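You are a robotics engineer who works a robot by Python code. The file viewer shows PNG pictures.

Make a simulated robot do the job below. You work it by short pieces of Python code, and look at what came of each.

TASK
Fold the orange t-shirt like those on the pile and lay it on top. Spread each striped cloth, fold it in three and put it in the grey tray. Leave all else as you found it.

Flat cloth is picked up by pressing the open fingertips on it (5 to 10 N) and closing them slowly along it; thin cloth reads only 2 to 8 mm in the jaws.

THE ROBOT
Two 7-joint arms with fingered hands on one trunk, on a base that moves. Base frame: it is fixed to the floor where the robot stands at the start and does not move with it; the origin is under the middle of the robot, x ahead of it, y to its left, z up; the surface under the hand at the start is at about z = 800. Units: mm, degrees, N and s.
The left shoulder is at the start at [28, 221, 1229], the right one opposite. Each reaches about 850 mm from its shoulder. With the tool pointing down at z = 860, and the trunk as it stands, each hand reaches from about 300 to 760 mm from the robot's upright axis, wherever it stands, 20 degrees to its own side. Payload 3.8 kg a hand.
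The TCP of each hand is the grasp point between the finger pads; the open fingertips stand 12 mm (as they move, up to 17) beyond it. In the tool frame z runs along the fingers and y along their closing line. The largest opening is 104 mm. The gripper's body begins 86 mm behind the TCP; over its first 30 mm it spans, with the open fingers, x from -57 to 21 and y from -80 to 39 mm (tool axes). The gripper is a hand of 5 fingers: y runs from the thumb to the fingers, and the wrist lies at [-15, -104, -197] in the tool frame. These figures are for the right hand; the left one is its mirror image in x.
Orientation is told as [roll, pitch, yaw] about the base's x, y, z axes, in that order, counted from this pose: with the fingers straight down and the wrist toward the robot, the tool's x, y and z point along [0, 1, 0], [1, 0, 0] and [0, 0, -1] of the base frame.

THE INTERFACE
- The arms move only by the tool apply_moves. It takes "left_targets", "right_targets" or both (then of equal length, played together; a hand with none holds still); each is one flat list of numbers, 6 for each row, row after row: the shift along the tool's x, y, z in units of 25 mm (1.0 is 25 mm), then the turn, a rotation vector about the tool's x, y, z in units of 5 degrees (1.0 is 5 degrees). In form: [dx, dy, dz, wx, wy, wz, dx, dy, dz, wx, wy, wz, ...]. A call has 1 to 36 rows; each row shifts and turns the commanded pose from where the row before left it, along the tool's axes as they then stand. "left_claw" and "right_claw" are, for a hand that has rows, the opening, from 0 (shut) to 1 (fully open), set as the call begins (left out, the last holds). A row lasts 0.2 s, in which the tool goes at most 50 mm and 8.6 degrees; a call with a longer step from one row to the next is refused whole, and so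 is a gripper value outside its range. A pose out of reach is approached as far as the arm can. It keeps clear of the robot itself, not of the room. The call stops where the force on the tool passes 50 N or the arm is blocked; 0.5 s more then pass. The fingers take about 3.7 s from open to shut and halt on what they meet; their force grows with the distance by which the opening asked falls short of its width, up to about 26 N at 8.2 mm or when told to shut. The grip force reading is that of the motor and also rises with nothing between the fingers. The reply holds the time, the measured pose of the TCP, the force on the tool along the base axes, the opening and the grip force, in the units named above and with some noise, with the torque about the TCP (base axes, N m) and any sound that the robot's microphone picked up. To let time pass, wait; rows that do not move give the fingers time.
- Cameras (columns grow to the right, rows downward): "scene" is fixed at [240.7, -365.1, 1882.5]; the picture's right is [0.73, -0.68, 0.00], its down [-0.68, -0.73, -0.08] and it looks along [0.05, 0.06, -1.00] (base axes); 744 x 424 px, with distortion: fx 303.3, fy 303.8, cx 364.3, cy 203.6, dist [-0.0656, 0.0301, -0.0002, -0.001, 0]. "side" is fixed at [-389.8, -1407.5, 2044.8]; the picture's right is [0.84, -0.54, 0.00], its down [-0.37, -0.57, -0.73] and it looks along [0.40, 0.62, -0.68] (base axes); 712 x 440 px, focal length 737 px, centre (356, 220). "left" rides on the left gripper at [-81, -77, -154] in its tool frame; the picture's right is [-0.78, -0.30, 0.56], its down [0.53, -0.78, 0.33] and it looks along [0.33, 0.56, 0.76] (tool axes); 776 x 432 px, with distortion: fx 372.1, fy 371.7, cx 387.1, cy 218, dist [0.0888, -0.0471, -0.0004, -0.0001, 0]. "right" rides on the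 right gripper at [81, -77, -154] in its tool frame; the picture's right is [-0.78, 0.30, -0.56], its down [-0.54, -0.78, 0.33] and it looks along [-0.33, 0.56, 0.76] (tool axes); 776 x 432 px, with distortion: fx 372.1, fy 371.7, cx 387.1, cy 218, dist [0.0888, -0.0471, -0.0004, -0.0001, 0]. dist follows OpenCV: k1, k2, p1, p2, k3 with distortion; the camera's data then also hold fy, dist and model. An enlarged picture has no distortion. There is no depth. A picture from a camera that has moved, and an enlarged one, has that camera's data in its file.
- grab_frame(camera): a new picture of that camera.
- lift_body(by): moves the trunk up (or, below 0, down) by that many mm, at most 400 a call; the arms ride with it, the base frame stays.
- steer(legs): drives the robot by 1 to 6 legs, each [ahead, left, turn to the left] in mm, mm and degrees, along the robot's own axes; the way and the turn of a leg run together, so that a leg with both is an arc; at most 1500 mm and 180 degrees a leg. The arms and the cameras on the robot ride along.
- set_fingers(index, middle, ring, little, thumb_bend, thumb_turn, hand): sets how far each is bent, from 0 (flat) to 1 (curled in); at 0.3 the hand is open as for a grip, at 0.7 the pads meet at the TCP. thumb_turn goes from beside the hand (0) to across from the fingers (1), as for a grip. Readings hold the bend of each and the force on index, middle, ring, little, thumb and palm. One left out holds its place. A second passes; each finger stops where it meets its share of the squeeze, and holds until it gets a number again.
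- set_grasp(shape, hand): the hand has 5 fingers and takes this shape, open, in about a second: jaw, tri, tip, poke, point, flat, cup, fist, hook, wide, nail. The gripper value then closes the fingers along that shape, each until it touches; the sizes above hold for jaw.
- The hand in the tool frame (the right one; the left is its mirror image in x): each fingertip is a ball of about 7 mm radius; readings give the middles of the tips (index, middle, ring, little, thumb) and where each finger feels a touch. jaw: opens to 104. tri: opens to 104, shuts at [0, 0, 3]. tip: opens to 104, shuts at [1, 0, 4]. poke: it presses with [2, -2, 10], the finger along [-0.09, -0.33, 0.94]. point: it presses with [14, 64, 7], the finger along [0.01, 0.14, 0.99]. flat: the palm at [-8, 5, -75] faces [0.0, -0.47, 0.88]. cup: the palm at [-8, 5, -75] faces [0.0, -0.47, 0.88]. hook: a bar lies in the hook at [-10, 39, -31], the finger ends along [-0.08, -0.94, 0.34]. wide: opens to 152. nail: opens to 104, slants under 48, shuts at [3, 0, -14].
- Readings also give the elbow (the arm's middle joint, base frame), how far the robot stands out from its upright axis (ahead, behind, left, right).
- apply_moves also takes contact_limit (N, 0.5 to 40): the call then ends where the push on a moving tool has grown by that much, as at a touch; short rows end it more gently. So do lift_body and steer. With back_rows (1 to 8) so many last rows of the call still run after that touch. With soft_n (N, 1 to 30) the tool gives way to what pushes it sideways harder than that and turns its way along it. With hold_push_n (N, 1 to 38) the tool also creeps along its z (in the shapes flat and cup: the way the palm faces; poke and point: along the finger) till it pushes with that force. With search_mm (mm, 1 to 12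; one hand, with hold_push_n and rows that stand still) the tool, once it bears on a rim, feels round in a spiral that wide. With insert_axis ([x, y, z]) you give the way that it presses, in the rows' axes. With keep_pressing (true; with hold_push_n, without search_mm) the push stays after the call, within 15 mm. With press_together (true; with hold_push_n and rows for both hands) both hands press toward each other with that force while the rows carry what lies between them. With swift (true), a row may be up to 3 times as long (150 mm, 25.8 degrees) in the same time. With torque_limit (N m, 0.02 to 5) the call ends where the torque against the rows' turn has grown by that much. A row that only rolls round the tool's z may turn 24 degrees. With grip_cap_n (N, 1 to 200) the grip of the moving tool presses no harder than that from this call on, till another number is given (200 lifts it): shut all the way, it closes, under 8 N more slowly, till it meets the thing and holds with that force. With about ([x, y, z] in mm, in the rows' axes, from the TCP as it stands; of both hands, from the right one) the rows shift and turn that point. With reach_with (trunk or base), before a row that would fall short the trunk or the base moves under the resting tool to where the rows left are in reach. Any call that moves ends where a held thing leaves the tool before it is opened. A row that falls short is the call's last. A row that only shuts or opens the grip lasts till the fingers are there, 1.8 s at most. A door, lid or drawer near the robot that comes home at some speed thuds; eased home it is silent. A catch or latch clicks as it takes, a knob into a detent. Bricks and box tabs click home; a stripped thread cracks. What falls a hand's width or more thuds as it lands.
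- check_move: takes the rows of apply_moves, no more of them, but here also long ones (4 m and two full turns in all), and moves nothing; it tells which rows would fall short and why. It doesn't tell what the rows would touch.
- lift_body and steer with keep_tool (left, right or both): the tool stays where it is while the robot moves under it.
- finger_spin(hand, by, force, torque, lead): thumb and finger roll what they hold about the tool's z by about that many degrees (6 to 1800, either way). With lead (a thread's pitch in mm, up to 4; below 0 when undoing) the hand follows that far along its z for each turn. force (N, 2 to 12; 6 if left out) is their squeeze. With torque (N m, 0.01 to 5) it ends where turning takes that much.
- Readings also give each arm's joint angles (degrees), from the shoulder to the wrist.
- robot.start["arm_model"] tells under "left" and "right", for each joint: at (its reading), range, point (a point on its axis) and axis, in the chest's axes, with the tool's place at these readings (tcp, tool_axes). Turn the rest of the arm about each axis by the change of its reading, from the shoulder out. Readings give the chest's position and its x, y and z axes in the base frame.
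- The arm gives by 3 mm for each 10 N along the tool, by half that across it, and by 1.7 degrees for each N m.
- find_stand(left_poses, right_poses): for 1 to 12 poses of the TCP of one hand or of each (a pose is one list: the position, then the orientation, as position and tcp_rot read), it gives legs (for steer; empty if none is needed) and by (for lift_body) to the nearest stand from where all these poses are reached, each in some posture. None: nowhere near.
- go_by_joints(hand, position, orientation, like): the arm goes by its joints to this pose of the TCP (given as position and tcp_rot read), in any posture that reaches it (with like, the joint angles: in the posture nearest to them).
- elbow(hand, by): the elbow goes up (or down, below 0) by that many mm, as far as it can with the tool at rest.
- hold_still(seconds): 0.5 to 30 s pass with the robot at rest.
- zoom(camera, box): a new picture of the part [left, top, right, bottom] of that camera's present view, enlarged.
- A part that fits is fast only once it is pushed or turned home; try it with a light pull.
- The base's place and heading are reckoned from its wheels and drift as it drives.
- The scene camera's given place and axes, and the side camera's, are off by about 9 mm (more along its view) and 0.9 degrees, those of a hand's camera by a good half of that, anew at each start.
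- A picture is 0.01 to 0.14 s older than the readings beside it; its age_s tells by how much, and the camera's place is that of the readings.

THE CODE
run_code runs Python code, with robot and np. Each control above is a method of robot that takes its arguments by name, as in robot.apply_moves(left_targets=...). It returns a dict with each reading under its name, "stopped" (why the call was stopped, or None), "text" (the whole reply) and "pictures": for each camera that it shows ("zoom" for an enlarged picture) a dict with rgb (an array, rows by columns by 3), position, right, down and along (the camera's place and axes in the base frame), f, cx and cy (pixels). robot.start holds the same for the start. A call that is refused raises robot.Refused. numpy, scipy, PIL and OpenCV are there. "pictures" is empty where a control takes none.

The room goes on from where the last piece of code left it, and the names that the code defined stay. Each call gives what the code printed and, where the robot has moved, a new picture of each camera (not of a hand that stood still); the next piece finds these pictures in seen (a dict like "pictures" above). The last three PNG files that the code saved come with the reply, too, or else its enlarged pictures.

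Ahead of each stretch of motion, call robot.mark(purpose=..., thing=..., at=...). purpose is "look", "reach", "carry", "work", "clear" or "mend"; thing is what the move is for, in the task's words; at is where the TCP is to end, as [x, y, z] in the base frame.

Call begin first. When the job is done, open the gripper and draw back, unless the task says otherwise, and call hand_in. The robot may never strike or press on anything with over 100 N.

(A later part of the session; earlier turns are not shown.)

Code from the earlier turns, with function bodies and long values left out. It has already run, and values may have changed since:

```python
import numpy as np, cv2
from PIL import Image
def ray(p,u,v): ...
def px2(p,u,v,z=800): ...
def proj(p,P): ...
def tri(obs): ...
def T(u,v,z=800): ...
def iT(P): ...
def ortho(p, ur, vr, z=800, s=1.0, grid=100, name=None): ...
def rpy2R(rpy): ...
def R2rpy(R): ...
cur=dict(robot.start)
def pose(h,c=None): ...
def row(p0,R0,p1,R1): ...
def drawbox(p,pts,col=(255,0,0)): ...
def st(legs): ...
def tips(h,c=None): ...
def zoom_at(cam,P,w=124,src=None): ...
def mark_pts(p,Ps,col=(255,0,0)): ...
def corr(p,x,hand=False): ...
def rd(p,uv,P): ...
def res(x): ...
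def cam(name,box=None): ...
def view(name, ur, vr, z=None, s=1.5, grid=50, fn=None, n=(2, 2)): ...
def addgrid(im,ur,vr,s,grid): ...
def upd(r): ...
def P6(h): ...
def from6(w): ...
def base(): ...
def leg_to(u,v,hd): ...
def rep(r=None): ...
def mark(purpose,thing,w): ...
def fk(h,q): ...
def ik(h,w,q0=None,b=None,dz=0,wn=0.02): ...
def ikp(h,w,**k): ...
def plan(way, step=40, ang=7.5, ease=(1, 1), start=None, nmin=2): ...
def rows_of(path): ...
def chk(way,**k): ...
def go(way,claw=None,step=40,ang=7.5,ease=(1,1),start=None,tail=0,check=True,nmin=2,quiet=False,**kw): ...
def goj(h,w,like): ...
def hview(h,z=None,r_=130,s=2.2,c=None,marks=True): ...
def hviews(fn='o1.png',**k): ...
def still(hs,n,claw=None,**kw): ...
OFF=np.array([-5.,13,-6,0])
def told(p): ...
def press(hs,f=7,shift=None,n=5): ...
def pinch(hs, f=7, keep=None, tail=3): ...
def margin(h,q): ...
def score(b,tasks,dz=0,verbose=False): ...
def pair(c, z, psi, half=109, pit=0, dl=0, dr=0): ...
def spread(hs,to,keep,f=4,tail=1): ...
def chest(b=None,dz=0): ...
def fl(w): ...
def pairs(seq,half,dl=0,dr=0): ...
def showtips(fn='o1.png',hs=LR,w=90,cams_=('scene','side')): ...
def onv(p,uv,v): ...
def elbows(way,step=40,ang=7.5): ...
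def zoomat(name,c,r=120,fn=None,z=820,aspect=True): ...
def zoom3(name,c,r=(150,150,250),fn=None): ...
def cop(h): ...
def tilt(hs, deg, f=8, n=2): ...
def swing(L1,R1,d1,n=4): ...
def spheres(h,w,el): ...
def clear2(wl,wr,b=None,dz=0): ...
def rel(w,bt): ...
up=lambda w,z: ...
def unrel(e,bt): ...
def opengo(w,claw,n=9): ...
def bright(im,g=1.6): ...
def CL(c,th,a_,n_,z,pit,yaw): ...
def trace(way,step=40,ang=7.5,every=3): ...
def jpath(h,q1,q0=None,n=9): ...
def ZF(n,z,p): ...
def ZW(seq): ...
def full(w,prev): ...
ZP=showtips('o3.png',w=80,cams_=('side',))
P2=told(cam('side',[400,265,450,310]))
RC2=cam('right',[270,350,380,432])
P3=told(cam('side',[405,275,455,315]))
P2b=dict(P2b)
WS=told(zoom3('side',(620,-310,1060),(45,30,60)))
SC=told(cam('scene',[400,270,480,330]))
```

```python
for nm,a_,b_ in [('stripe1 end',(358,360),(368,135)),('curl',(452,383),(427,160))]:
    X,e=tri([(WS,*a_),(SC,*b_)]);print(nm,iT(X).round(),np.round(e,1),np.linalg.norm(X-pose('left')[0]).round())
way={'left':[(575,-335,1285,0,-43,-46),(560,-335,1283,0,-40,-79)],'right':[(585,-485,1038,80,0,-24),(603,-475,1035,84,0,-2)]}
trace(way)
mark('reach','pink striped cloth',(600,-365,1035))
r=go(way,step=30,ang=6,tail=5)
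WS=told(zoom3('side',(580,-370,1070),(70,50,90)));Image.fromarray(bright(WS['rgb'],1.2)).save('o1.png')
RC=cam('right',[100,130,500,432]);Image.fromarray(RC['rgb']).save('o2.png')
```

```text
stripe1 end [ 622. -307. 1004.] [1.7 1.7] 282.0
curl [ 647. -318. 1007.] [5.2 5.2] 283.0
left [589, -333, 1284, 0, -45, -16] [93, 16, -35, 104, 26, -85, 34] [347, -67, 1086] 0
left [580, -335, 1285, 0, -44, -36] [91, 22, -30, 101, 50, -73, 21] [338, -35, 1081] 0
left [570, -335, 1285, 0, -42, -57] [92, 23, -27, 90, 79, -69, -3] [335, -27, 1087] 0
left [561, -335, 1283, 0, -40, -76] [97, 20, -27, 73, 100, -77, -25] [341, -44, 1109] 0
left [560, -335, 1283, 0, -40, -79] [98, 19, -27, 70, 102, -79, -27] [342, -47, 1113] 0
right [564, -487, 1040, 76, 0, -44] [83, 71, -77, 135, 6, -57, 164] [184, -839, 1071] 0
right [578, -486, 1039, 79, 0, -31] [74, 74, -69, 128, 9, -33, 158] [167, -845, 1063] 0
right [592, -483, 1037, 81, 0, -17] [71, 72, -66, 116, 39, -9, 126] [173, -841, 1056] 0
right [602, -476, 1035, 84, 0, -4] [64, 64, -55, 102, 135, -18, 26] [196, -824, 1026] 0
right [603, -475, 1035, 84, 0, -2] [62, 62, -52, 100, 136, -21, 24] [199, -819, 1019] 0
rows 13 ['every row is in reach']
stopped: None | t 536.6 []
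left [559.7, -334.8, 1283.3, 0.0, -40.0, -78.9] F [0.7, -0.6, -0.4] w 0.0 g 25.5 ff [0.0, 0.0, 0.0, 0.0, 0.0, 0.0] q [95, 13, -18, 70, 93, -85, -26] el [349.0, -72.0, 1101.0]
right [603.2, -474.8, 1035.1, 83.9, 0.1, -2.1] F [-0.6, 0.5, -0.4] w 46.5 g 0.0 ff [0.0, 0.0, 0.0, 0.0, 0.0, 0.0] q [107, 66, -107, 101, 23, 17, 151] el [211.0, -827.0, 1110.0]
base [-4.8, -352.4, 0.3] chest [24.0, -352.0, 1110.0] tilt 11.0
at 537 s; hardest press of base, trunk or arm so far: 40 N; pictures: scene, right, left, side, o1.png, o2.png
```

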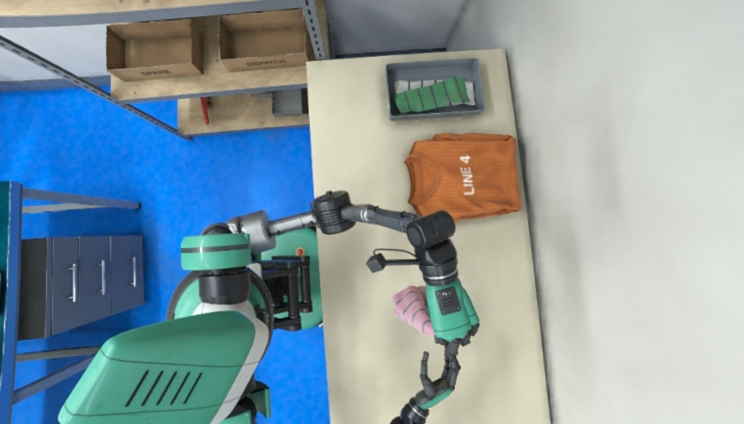

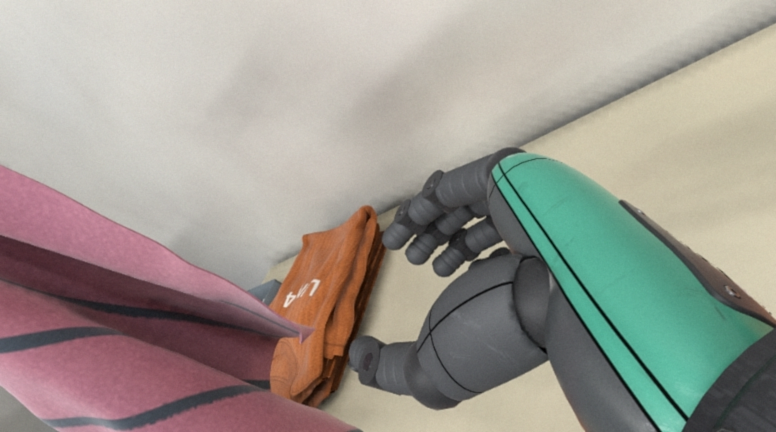

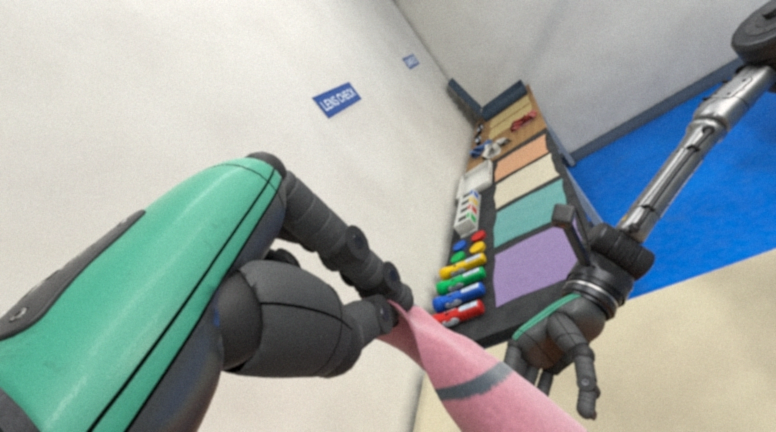

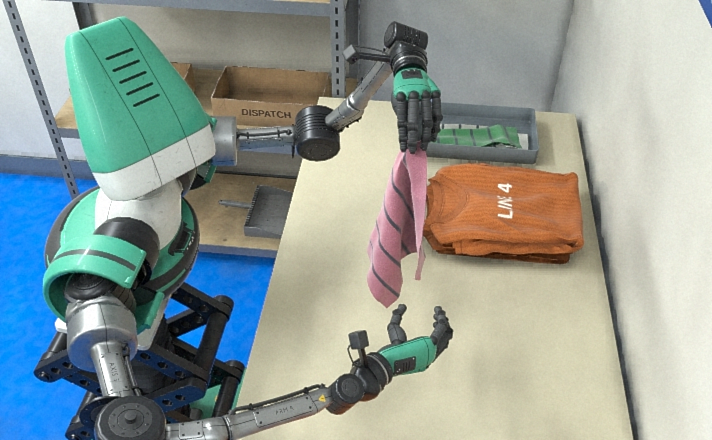

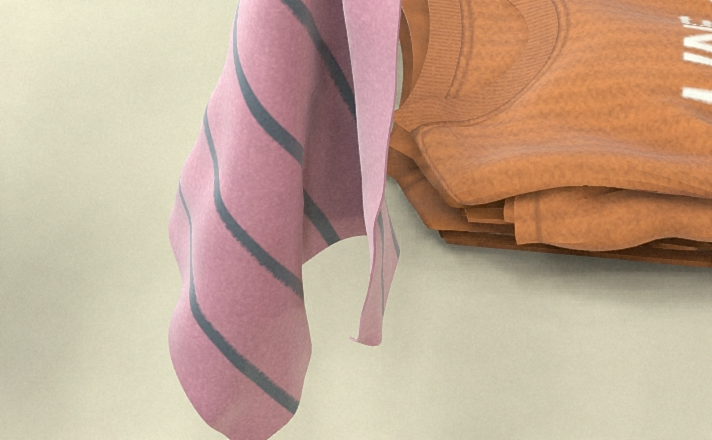

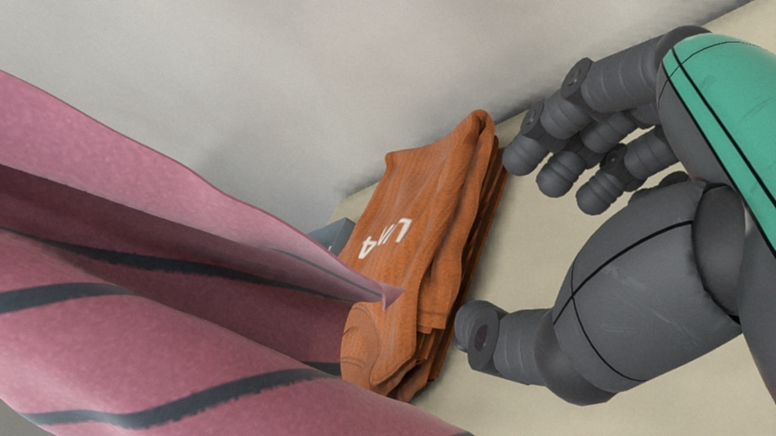

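```python
OFF[:3]=[3,12,-6]
WS=told(zoom3('side',(590,-390,1030),(45,40,50)));Image.fromarray(bright(WS['rgb'],1.2)).save('o1.png')
RC=cam('right',[200,250,380,400]);Image.fromarray(RC['rgb']).save('o2.png')
ZP=showtips('o3.png',w=80,cams_=('side',),hs=('right',))
```

```text
side right [[512.0, 250.0], [504.0, 312.0], [505.0, 386.0], [503.0, 485.0], [196.0, 239.0]] px/mm 5.01
at 538 s; hardest press of base, trunk or arm so far: 40 N; pictures: o1.png, o2.png, o3.png
```

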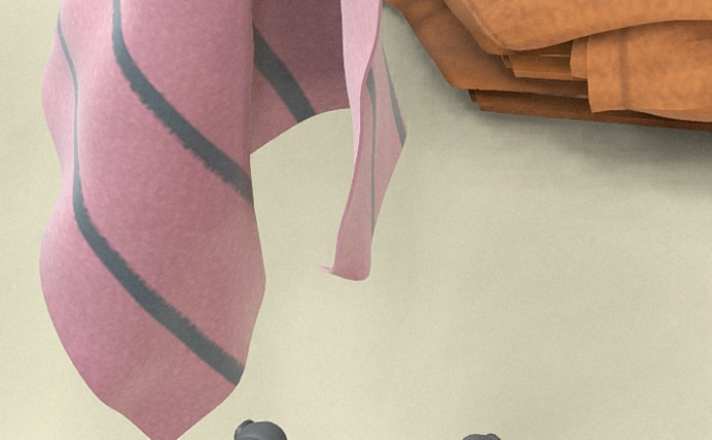

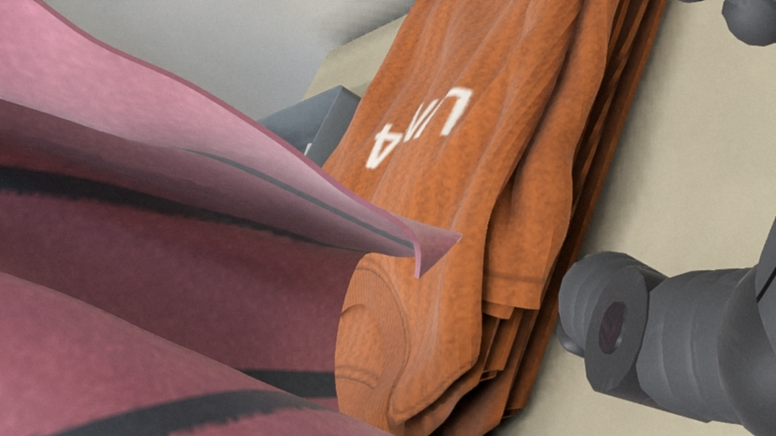

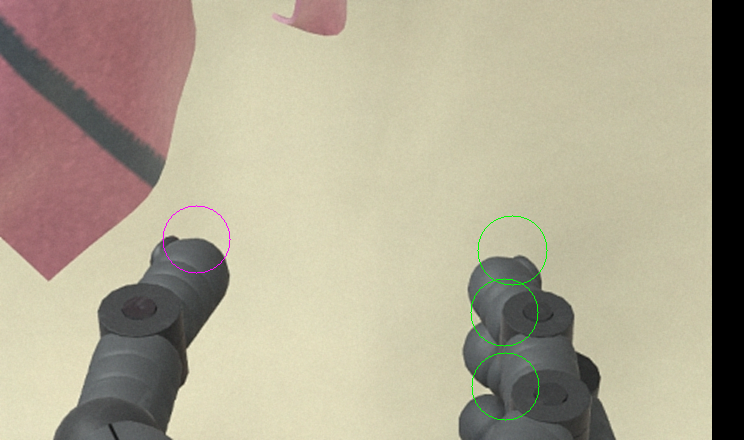

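```python
W2=dict(WS);W2['position']=WS['position']+T(1,4.7,4.6)
for nm,a_,b_ in [('tip',(321,268),(417,277)),('curl',(363,279),(460,236)),('stripe1 end',(372,238),(412,248))]:
    X,e=tri([(W2,*a_),(RC,*b_)]);print(nm,iT(X).round(),np.round(e,1),np.linalg.norm(X-pose('left')[0]).round())
print(proj(RC,np.array([T(594,-375,z) for z in (1005,1025,1045)])).round())
```

```text
tip [ 584. -393. 1029.] [1.3 1.3] 262.0
curl [ 597. -389. 1021.] [1. 1.] 270.0
stripe1 end [ 597. -371. 1022.] [3.2 3.2] 267.0
[[481. 281.]
 [414. 244.]
 [343. 204.]]
at 538 s; hardest press of base, trunk or arm so far: 40 N; pictures: none, as the robot has not moved
```

```python
GR=(601,-376,1042,84,0,12)
def tr2(h,W,q0,n=6,wn=0.05):
    q=np.array(q0,float);W=np.array(W,float)
    for a_,b_ in zip(W[:-1],W[1:]):
        for t in np.linspace(0,1,n+1)[1:]: q,e,el=ik(h,a_+(b_-a_)*t,q0=q,wn=wn)
        q2,e2,el2=ik(h,b_)
        print(h,b_.round().tolist(),q.round().astype(int).tolist(),round(e,1),el.round().tolist(),'| free',q2.round().astype(int).tolist(),round(e2,1),el2.round().tolist())
cP=(507,-385);thP=8
def DR(a_,z,pl,yl,rr,pr,yr,d=123):
    l=CL(cP,thP,a_,d,z,pl,yl);r_=list(CL(cP,thP,a_,-d,z+6,pr,yr));r_[3]=rr;return l,tuple(r_)
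seq=[DR(-150,1110,-38,-85,50,-10,35),DR(-142,1048,-36,-86,42,-5,35),DR(-50,968,-33,-87,28,3,28),DR(42,888,-31,-88,12,10,20),DR(92,841,-30,-88,4,15,15),DR(116,815,-30,-88,0,18,12)]
tr2('right',[P6('right'),GR]+[s[1] for s in seq],cur['right_joint angles'])
print();tr2('right',[P6('right'),GR]+[s[1] for s in seq],[62,62,-52,100,136,-21,24])
print();tr2('left',[P6('left')]+[s[0] for s in seq],cur['left_joint angles'])
```

```text
right [601.0, -376.0, 1042.0, 84.0, 0.0, 12.0] [114, 48, -117, 90, 33, 28, 148] 0.0 [279.0, -770.0, 1140.0] | free [48, 20, -15, 90, 89, -58, 38] 0.0 [255.0, -663.0, 899.0]
right [376.0, -528.0, 1116.0, 50.0, -10.0, 43.0] [170, 84, -143, 115, -21, 65, 172] 1.5 [105.0, -862.0, 1138.0] | free [44, 51, 5, 116, 121, -90, 22] 0.0 [188.0, -801.0, 966.0]
right [384.0, -527.0, 1054.0, 42.0, -5.0, 43.0] [169, 83, -147, 119, -32, 61, 172] 0.9 [108.0, -861.0, 1139.0] | free [38, 53, 3, 119, 113, -90, 17] 0.0 [171.0, -807.0, 961.0]
right [475.0, -514.0, 974.0, 28.0, 3.0, 36.0] [153, 61, -145, 110, -37, 44, 172] 0.1 [181.0, -819.0, 1213.0] | free [49, 45, -15, 110, 87, -92, 15] 0.0 [219.0, -773.0, 954.0]
right [566.0, -501.0, 894.0, 12.0, 10.0, 28.0] [139, 35, -147, 91, -35, 35, 172] 12.1 [275.0, -727.0, 1237.0] | free [57, 30, -25, 94, 56, -95, 9] 0.0 [269.0, -705.0, 940.0]
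right [615.0, -494.0, 847.0, 4.0, 15.0, 23.0] [128, 22, -147, 72, -34, 39, 172] 19.9 [323.0, -666.0, 1206.0] | free [60, 18, -27, 78, 38, -94, 3] 0.0 [295.0, -648.0, 938.0]
right [639.0, -491.0, 821.0, 0.0, 18.0, 20.0] [120, 15, -147, 58, -33, 45, 172] 23.0 [343.0, -629.0, 1174.0] | free [63, 11, -26, 67, 29, -92, 0] 0.0 [308.0, -614.0, 945.0]

right [601.0, -376.0, 1042.0, 84.0, 0.0, 12.0] [64, 42, -48, 90, 123, -35, 29] 0.0 [261.0, -753.0, 981.0] | free [48, 20, -15, 90, 89, -58, 38] 0.0 [255.0, -663.0, 899.0]
right [376.0, -528.0, 1116.0, 50.0, -10.0, 43.0] [57, 83, -25, 116, 147, -69, 2] 0.0 [120.0, -861.0, 1088.0] | free [44, 51, 5, 116, 121, -90, 22] 0.0 [188.0, -801.0, 966.0]
right [384.0, -527.0, 1054.0, 42.0, -5.0, 43.0] [50, 81, -22, 119, 135, -69, 3] 0.0 [122.0, -860.0, 1077.0] | free [38, 53, 3, 119, 113, -90, 17] 0.0 [171.0, -807.0, 961.0]
right [475.0, -514.0, 974.0, 28.0, 3.0, 36.0] [58, 58, -31, 110, 97, -79, 14] 0.0 [205.0, -813.0, 1009.0] | free [49, 45, -15, 110, 87, -92, 15] 0.0 [219.0, -773.0, 954.0]
right [566.0, -501.0, 894.0, 12.0, 10.0, 28.0] [66, 41, -42, 94, 69, -84, 15] 0.0 [269.0, -748.0, 985.0] | free [57, 30, -25, 94, 56, -95, 9] 0.0 [269.0, -705.0, 940.0]
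right [615.0, -494.0, 847.0, 4.0, 15.0, 23.0] [71, 30, -49, 78, 57, -84, 13] 0.0 [302.0, -700.0, 987.0] | free [60, 18, -27, 78, 38, -94, 3] 0.0 [295.0, -648.0, 938.0]
right [639.0, -491.0, 821.0, 0.0, 18.0, 20.0] [74, 24, -54, 67, 53, -82, 12] 0.0 [319.0, -669.0, 994.0] | free [63, 11, -26, 67, 29, -92, 0] 0.0 [308.0, -614.0, 945.0]

left [341.0, -284.0, 1110.0, 0.0, -38.0, -77.0] [42, 35, 3, 140, 101, -78, -8] 0.0 [207.0, 40.0, 913.0] | free [41, 36, 3, 140, 101, -77, -8] 0.0 [205.0, 43.0, 915.0]
left [349.0, -283.0, 1048.0, 0.0, -36.0, -78.0] [29, 37, 3, 140, 99, -76, -19] 0.0 [161.0, 45.0, 890.0] | free [29, 35, 3, 140, 98, -77, -19] 0.0 [162.0, 39.0, 886.0]
left [440.0, -270.0, 968.0, 0.0, -33.0, -79.0] [31, 34, -7, 120, 96, -76, -38] 0.0 [172.0, 32.0, 885.0] | free [31, 34, -7, 120, 96, -76, -38] 0.0 [172.0, 31.0, 885.0]
left [531.0, -257.0, 888.0, 0.0, -31.0, -80.0] [40, 29, -15, 94, 94, -77, -57] 0.0 [212.0, 3.0, 890.0] | free [40, 28, -14, 94, 93, -78, -57] 0.0 [212.0, -1.0, 887.0]
left [581.0, -250.0, 841.0, 0.0, -30.0, -80.0] [47, 24, -19, 76, 94, -78, -68] 0.0 [242.0, -18.0, 901.0] | free [46, 23, -16, 76, 91, -79, -68] 0.0 [242.0, -25.0, 897.0]
left [605.0, -247.0, 815.0, 0.0, -30.0, -80.0] [51, 22, -21, 64, 94, -77, -75] 0.0 [259.0, -30.0, 911.0] | free [50, 20, -17, 64, 90, -80, -75] 0.0 [259.0, -40.0, 906.0]
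at 538 s; hardest press of base, trunk or arm so far: 40 N; pictures: none, as the robot has not moved
```

```python
PG=(608,-440,1041,84,0,10)
q1,e,el=ik('right',PG,q0=[62,50,-48,95,128,-30,28],wn=0.05);print(q1.round(),el.round())
q0=np.array(cur['right_joint angles'],float);Cp,CR=chest()
for t in np.linspace(0,1,9):
    a,B,el,wr=fk('right',q0+(q1-q0)*t);print(iT(Cp+CR@a).round(),iT(Cp+CR@el).round())
```

```text
[ 62.  49. -45.  89. 131. -39.  22.] [ 240. -779.  990.]
[ 603. -475. 1036.] [ 211. -827. 1110.]
[ 634. -476. 1049.] [ 221. -821. 1100.]
[ 659. -478. 1051.] [ 230. -815. 1088.]
[ 674. -478. 1043.] [ 237. -809. 1074.]
[ 679. -473. 1031.] [ 242. -803. 1059.]
[ 673. -464. 1019.] [ 245. -797. 1043.]
[ 657. -452. 1015.] [ 246. -790. 1026.]
[ 634. -442. 1022.] [ 244. -785. 1008.]
[ 608. -440. 1041.] [ 240. -779.  990.]
at 538 s; hardest press of base, trunk or arm so far: 40 N; pictures: none, as the robot has not moved
```

```python
mark('reach','pink striped cloth',GR)
r=goj('right',PG,q1);rep(r)
WS=told(zoom3('side',(590,-400,1030),(45,40,50)));im=bright(WS['rgb'],1.2).copy();W2=dict(WS);W2['position']=WS['position']+T(1,4.7,4.6)
for P in tips('right'): cv2.circle(im,tuple(int(x) for x in proj(W2,P)),24,(0,255,0),1)
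Image.fromarray(im).save('o1.png')
RC=cam('right',[220,200,460,432]);Image.fromarray(RC['rgb']).save('o2.png')
```

```text
stopped: None | t 541.6 []
left [559.8, -334.7, 1282.9, 0.0, -40.0, -78.9] F [0.7, -0.6, -0.5] w 0.0 g 25.7 ff [0.0, 0.0, 0.0, 0.0, 0.1, 0.1] q [95, 13, -18, 70, 93, -84, -26] el [349.0, -72.0, 1101.0]
right [608.0, -440.1, 1040.2, 83.8, 0.0, 10.1] F [-0.4, 0.3, -0.6] w 46.5 g 0.1 ff [0.1, 0.0, 0.0, 0.1, 0.1, 0.1] q [82, 56, -74, 88, 160, -32, 5] el [245.0, -799.0, 1051.0]
base [-4.9, -352.3, 0.3] chest [24.0, -352.0, 1111.0] tilt 11.0
at 542 s; hardest press of base, trunk or arm so far: 40 N; pictures: scene, right, side, o1.png, o2.png
```

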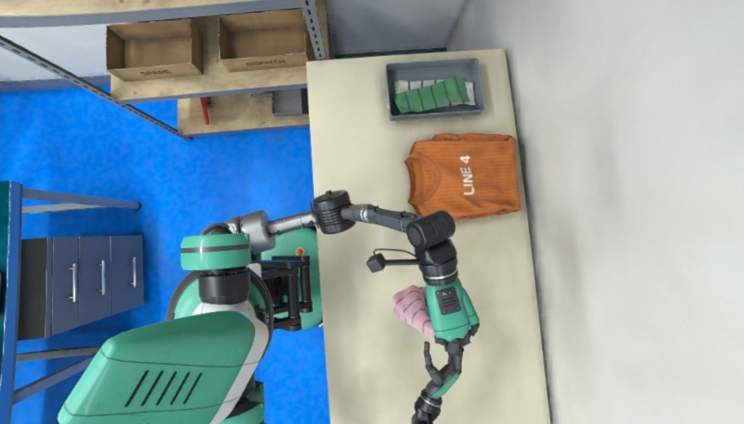

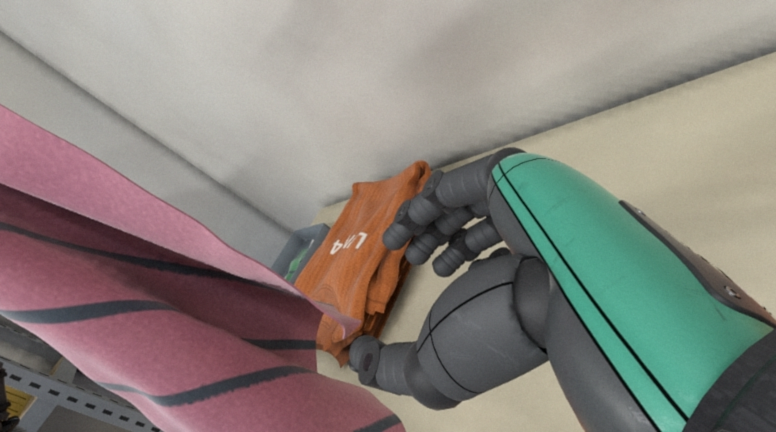

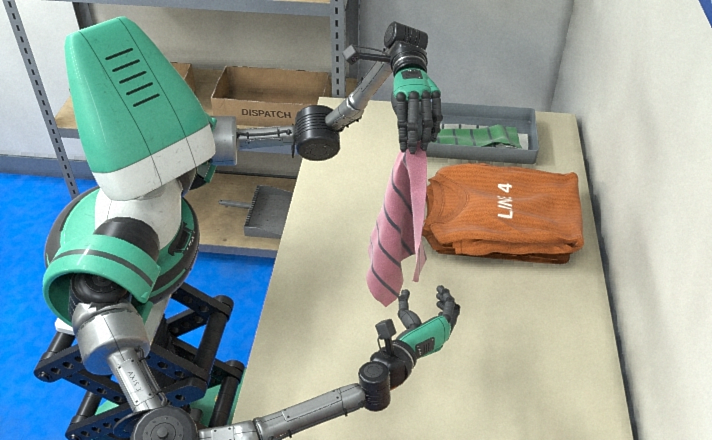

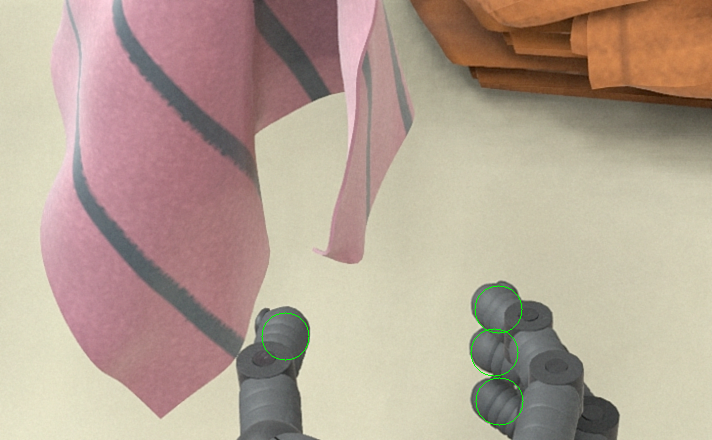

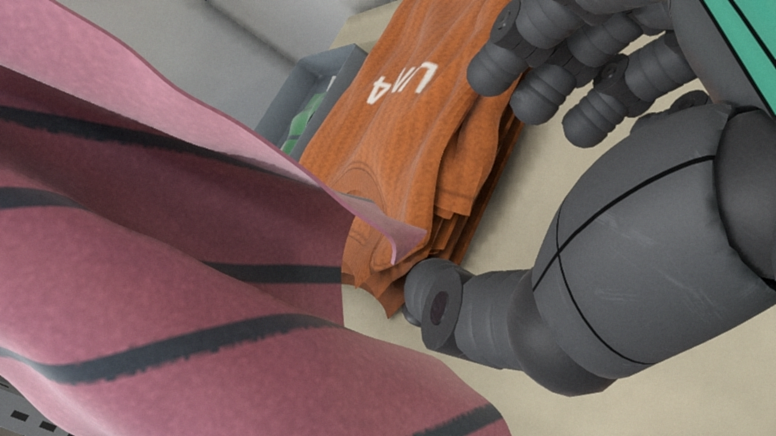

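```python
r=go({'right':[(605,-405,1042,84,0,11),(602,-375,1042,84,0,12)]},claw={'right':0.34},step=18,tail=1)
a=cam('right',[220,160,460,432])['rgb'];b=bright(zoom3('side',(590,-385,1035),(45,40,50))['rgb'],1.2)
Image.fromarray(a).save('o1.png');Image.fromarray(b).save('o2.png')
```

```text
rows 6 ['every row is in reach']
stopped: None | t 543.2 []
left [559.8, -334.7, 1283.2, 0.0, -40.0, -78.9] F [0.9, -0.3, -0.2] w 0.0 g 26.0 ff [0.1, 0.0, 0.0, 0.0, 0.0, 0.0] q [95, 13, -18, 70, 93, -84, -26] el [348.0, -72.0, 1102.0]
right [602.4, -374.5, 1043.0, 84.2, 0.1, 11.6] F [-0.5, 0.6, -0.4] w 34.3 g 0.1 ff [0.0, 0.0, 0.1, 0.0, 0.1, 0.0] q [76, 48, -65, 90, 142, -28, 18] el [266.0, -771.0, 1025.0]
base [-4.9, -352.3, 0.3] chest [24.0, -352.0, 1111.0] tilt 11.0
at 543 s; hardest press of base, trunk or arm so far: 40 N; pictures: scene, right, side, o1.png, o2.png
```

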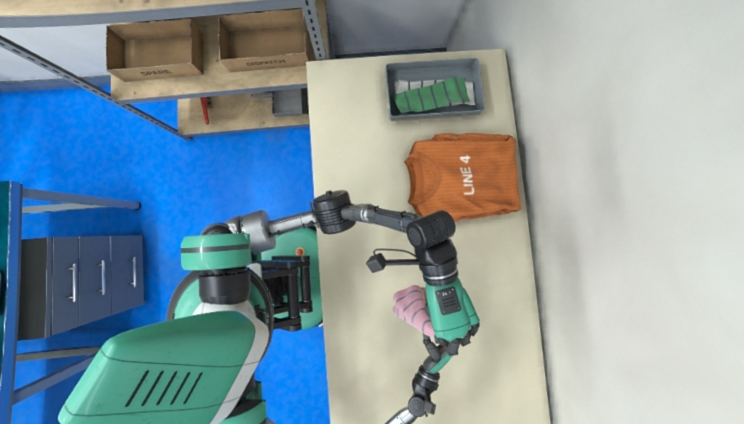

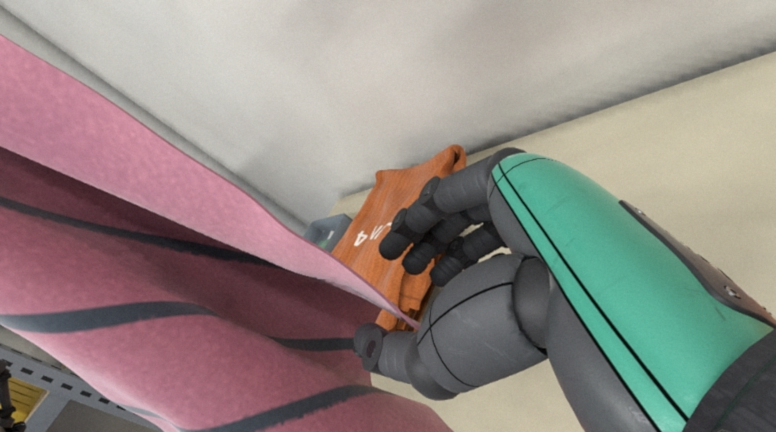

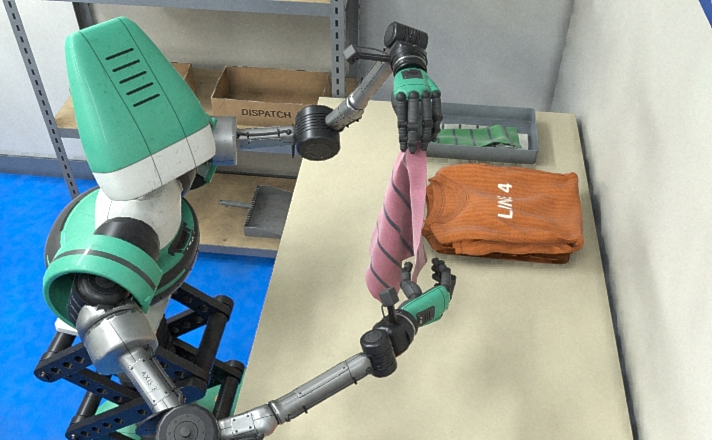

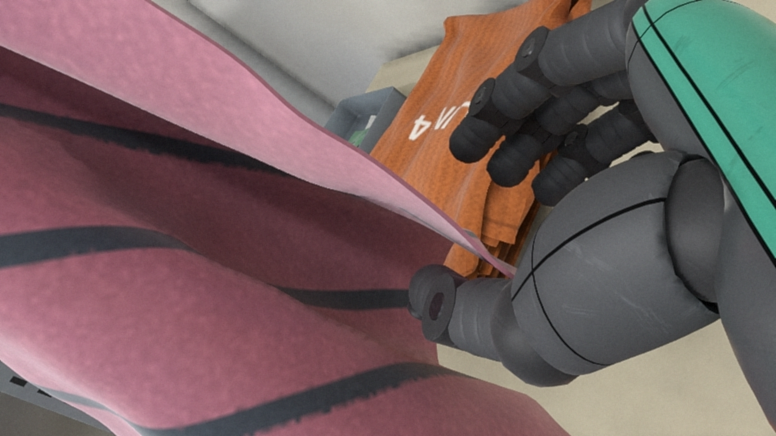

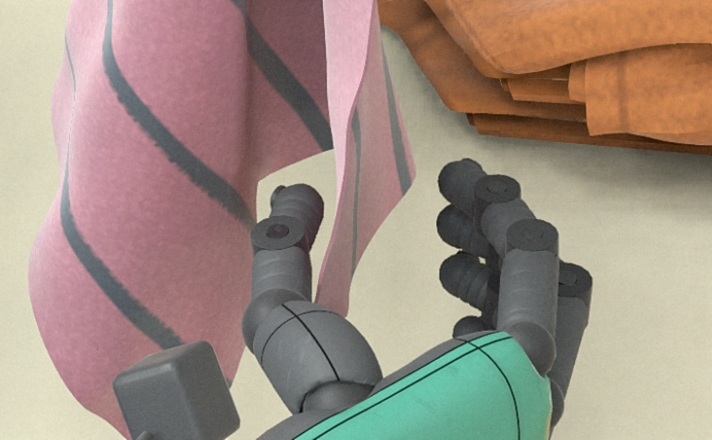

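```python
r=go({'right':[(595,-375,1043,84,0,12)]},claw={'right':0.},nmin=6,ease=(0,0),check=False,quiet=True,tail=3);rep(r)
a=cam('right',[220,160,460,432])['rgb'];b=bright(zoom3('side',(590,-385,1035),(45,40,50))['rgb'],1.2)
Image.fromarray(a).save('o1.png');Image.fromarray(b).save('o2.png')
dist=np.linalg.norm(P6('left')[:3]-P6('right')[:3]);print(dist)
L1,R1=DR(-135,1115,-38,-83,50,-10,35,d=dist/2)
way=swing(L1,R1,dist);print(np.round(way['left']),np.round(way['right']))
print(chk(way,step=35));trace(way,step=35)
```

```text
stopped: None | t 547.3 []
left [559.8, -334.9, 1283.0, -0.0, -39.9, -78.9] F [0.8, -0.5, -1.2] w 0.0 g 25.7 ff [0.0, 0.0, 0.1, 0.0, 0.0, 0.0] q [95, 13, -18, 70, 93, -84, -26] el [349.0, -72.0, 1101.0]
right [595.2, -374.9, 1043.4, 84.2, 0.2, 12.1] F [-0.6, 0.8, 0.6] w 0.0 g 25.9 ff [0.0, 0.1, 0.1, 0.0, 0.1, 0.0] q [74, 48, -62, 92, 139, -29, 20] el [262.0, -772.0, 1018.0]
base [-4.9, -352.3, 0.3] chest [24.0, -352.0, 1111.0] tilt 11.0
245.49232167218582
[[ 506. -309. 1253.   -0.  -39.  -78.]
 [ 454. -291. 1214.   -0.  -39.  -77.]
 [ 404. -281. 1167.   -0.  -38.  -76.]
 [ 356. -282. 1115.    0.  -38.  -75.]] [[ 547. -425. 1051.   76.   -2.   20.]
 [ 497. -468. 1068.   67.   -5.   28.]
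 [ 445. -502. 1091.   59.   -7.   35.]
 [ 390. -525. 1121.   50.  -10.   43.]]
rows 10 ['every row is in reach']
True
left [550, -330, 1279, 0, -40, -79] [93, 15, -18, 74, 94, -84, -25] [347, -63, 1093] 0
left [479, -299, 1234, 0, -39, -77] [79, 26, -15, 100, 98, -82, -14] [318, -9, 1031] 0
left [404, -281, 1167, 0, -38, -76] [60, 36, -7, 124, 101, -78, -9] [259, 39, 969] 0
left [356, -282, 1115, 0, -38, -75] [43, 40, 1, 138, 101, -74, -8] [205, 56, 929] 0
right [587, -384, 1044, 83, 0, 13] [72, 49, -59, 93, 137, -32, 21] [256, -777, 1015] 0
right [522, -448, 1058, 71, -4, 24] [68, 60, -49, 99, 136, -49, 16] [215, -814, 1030] 0
right [445, -502, 1092, 58, -7, 35] [67, 71, -39, 107, 140, -64, 9] [170, -843, 1059] 0
right [390, -525, 1121, 50, -10, 43] [65, 79, -31, 112, 144, -71, 4] [139, -856, 1081] 0
at 548 s; hardest press of base, trunk or arm so far: 40 N; pictures: scene, right, side, o1.png, o2.png
```

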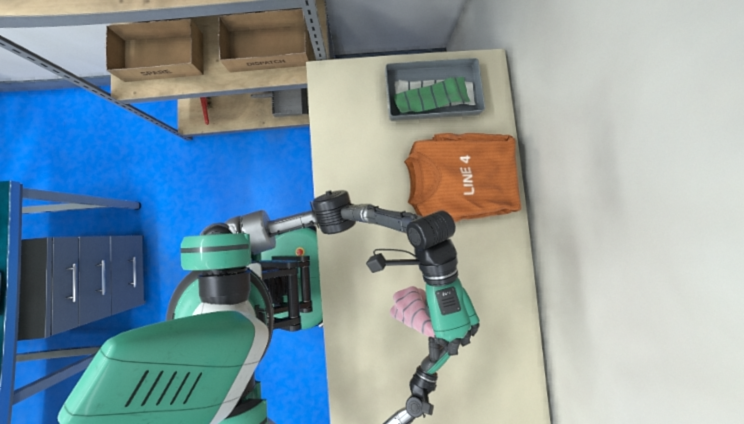

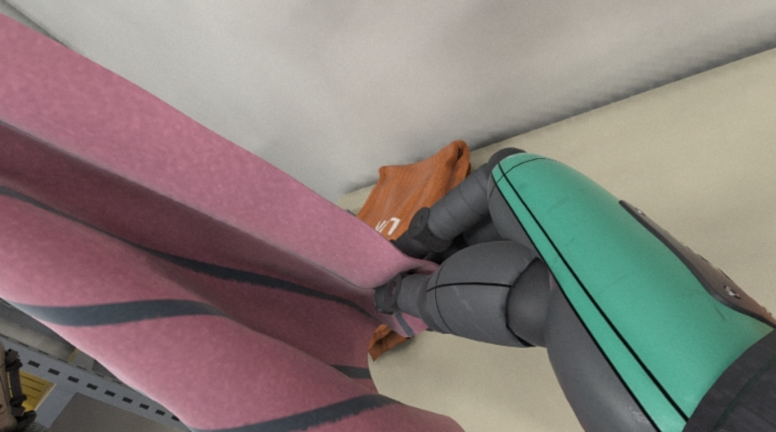

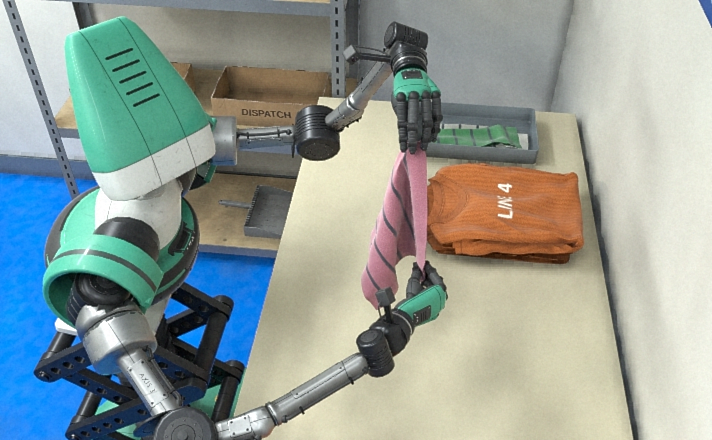

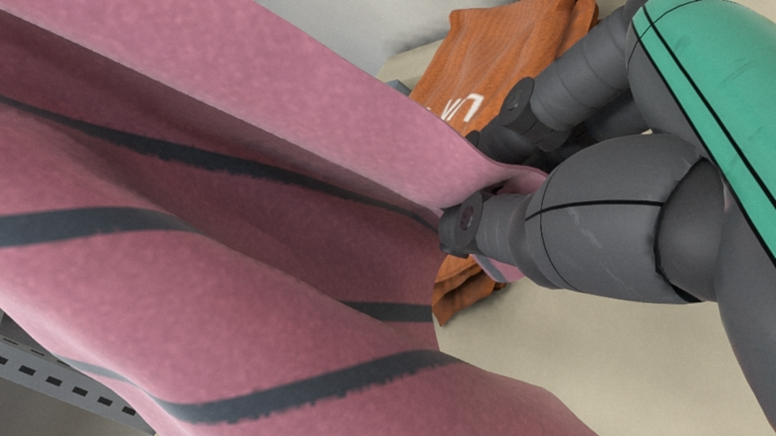

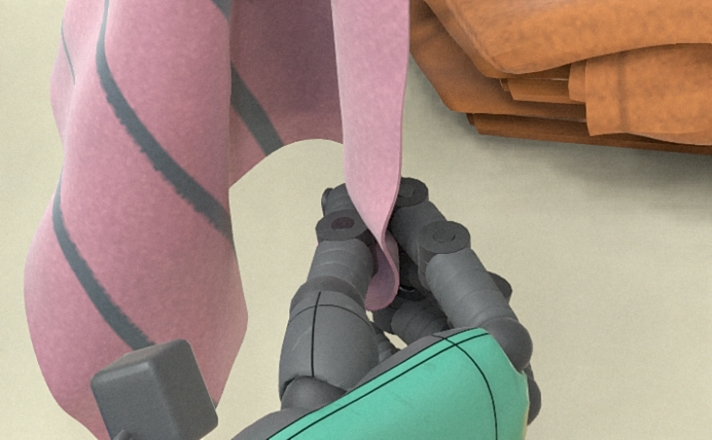

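```python
dist=243.
L1,R1=DR(-135,1115,-38,-83,50,-10,35,d=dist/2)
way=swing(L1,R1,dist)
mark('work','pink striped cloth',L1)
r=go(way,step=32,tail=4)
WS=zoom3('side',(375,-400,990),(110,150,150),'o1.png');zoom3('scene',(375,-400,1000),(130,170,60),'o2.png');
```

```text
rows 11 ['every row is in reach']
stopped: None | t 551.0 []
left [355.9, -284.1, 1114.4, 0.2, -38.3, -75.3] F [-1.5, -3.1, 0.3] w 0.0 g 25.9 ff [0.0, 0.1, 0.0, 0.0, 0.0, 0.0] q [43, 30, 3, 138, 96, -82, -7] el [219.0, 20.0, 908.0]
right [388.2, -523.9, 1119.5, 49.6, -10.0, 43.2] F [1.9, 3.3, -0.9] w 0.0 g 25.9 ff [0.1, 0.1, 0.1, 0.0, 0.1, 0.0] q [78, 82, -46, 113, 148, -69, 1] el [131.0, -859.0, 1098.0]
base [-4.9, -352.3, 0.3] chest [23.0, -352.0, 1111.0] tilt 11.0
at 551 s; hardest press of base, trunk or arm so far: 40 N; pictures: scene, right, left, side, o1.png, o2.png
```

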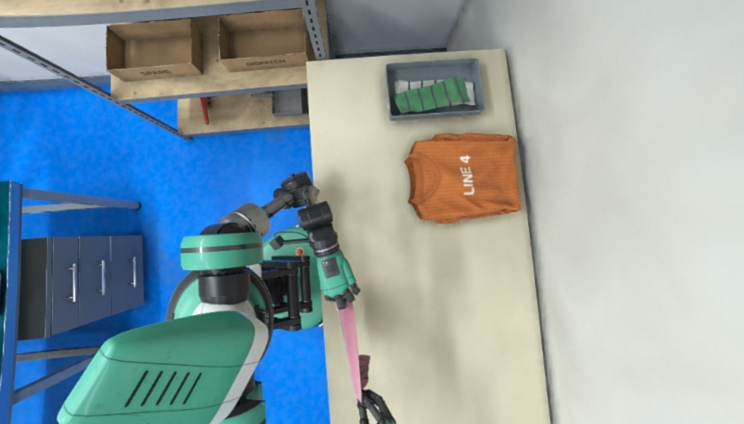

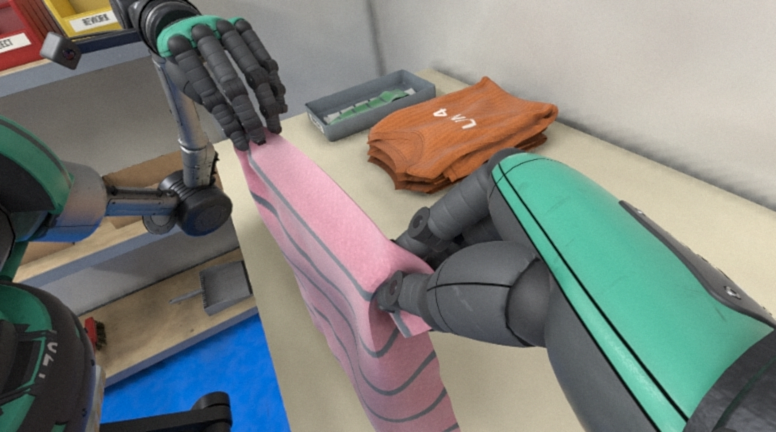

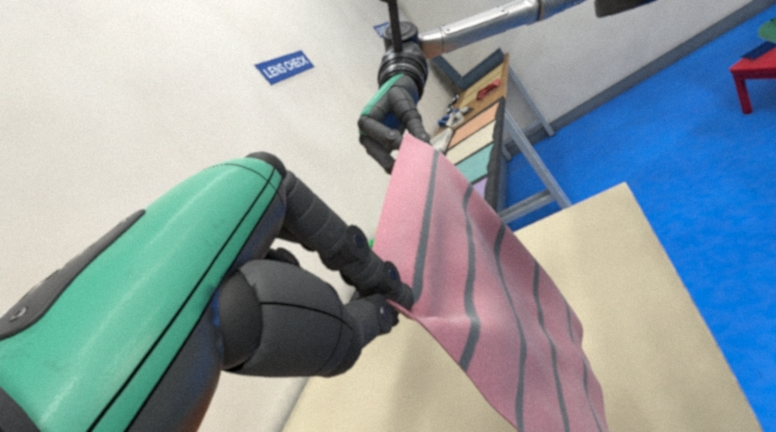

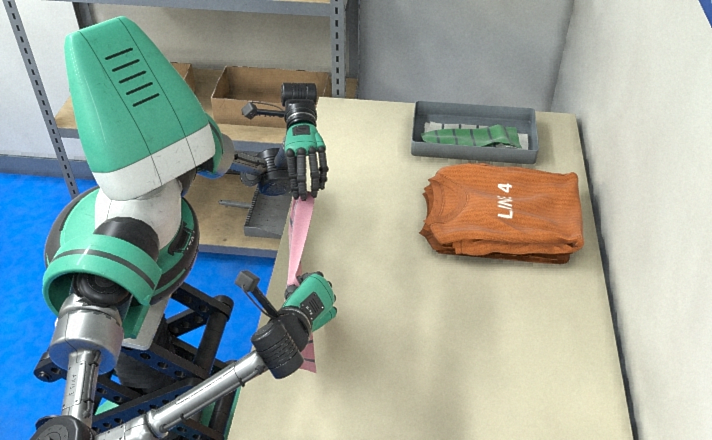

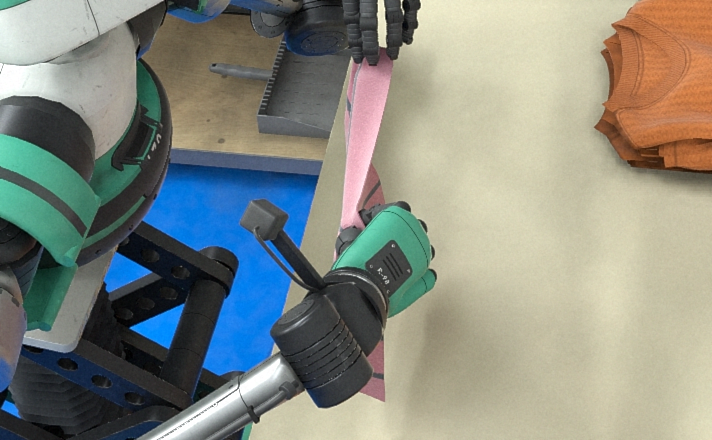

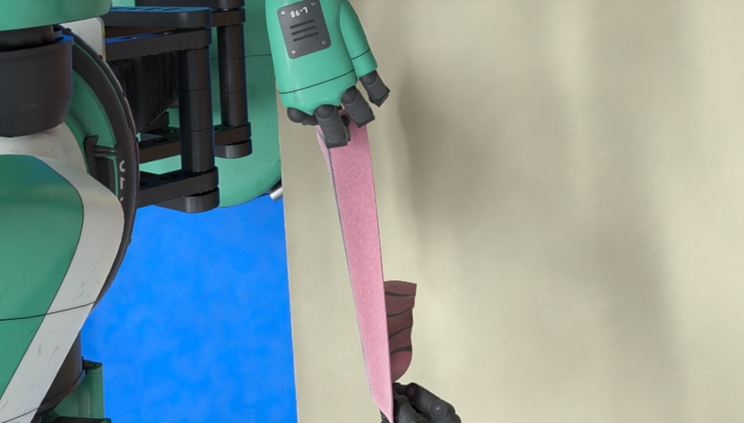

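```python
cP=(507,-394);dd=120
seq=[DR(-121,1062,-36,-84,48,-6,22,dd),DR(-86,1022,-34,-85,42,-2,10,dd),DR(-32,968,-31,-86,32,3,2,dd),DR(55,890,-27,-87,15,10,0,dd)]
fin=[DR(104,844,-24,-88,5,15,2,dd),DR(127,818,-22,-88,0,18,4,dd)]
way={'left':[s[0] for s in seq+fin],'right':[s[1] for s in seq+fin]}
ok=chk(way,step=28);trace(way,step=28)
if ok:
    mark('work','pink striped cloth',fin[-1][0])
    r=go({'left':[s[0] for s in seq],'right':[s[1] for s in seq]},step=28,ease=(1,0))
    view('scene',(260,760),(-620,-160),s=1.6,fn='o1.png');WS=zoom3('side',(470,-400,840),(150,160,60),'o2.png')
```

```text
rows 17 ['every row is in reach']
left [357, -286, 1105, 0, -38, -75] [42, 31, 2, 138, 96, -81, -8] [213, 21, 904] 0
left [385, -290, 1042, 0, -35, -76] [34, 32, -2, 134, 93, -78, -20] [185, 22, 886] 0
left [441, -282, 985, 0, -32, -78] [34, 31, -7, 122, 91, -78, -33] [188, 16, 884] 0
left [500, -274, 930, 0, -29, -78] [39, 28, -13, 106, 89, -79, -45] [207, 3, 887] 0
left [559, -265, 877, 0, -26, -79] [46, 24, -17, 87, 87, -80, -57] [237, -18, 898] 0
left [610, -258, 825, 0, -23, -80] [54, 19, -21, 66, 84, -80, -68] [272, -45, 919] 0
left [616, -257, 818, 0, -22, -80] [55, 18, -21, 63, 83, -80, -70] [277, -48, 922] 0
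right [389, -526, 1111, 50, -9, 41] [76, 84, -46, 115, 147, -66, 1] [122, -861, 1100] 0
right [418, -528, 1048, 46, -4, 24] [72, 91, -49, 123, 133, -51, 13] [90, -865, 1112] 0
right [474, -520, 991, 35, 1, 12] [71, 79, -51, 122, 99, -53, 41] [141, -856, 1082] 0
right [533, -512, 936, 24, 6, 9] [73, 62, -55, 111, 79, -67, 45] [214, -818, 1045] 0
right [593, -503, 883, 12, 11, 8] [76, 45, -59, 92, 67, -76, 38] [276, -759, 1023] 0
right [643, -496, 831, 1, 17, 11] [80, 28, -63, 68, 60, -79, 24] [321, -685, 1019] 0
right [649, -495, 824, 0, 18, 12] [80, 26, -64, 64, 59, -79, 21] [326, -674, 1019] 0
rows 12 ['every row is in reach']
stopped: None | t 556.5 []
left [545.0, -266.5, 889.2, -0.3, -26.9, -79.0] F [0.8, -0.3, -0.2] w 0.0 g 25.2 ff [0.1, 0.0, 0.0, 0.1, 0.0, 0.1] q [43, 24, -15, 92, 87, -81, -54] el [229.0, -17.0, 893.0]
right [580.2, -504.8, 896.8, 15.2, 10.2, 8.1] F [-0.2, 0.1, -1.2] w 0.0 g 26.4 ff [0.0, 0.1, 0.1, 0.0, 0.0, 0.0] q [81, 50, -65, 97, 73, -71, 41] el [264.0, -779.0, 1044.0]
base [-4.8, -352.3, 0.3] chest [24.0, -352.0, 1112.0] tilt 11.0
at 558 s; hardest press of base, trunk or arm so far: 40 N; pictures: scene, right, left, side, o1.png, o2.png
```

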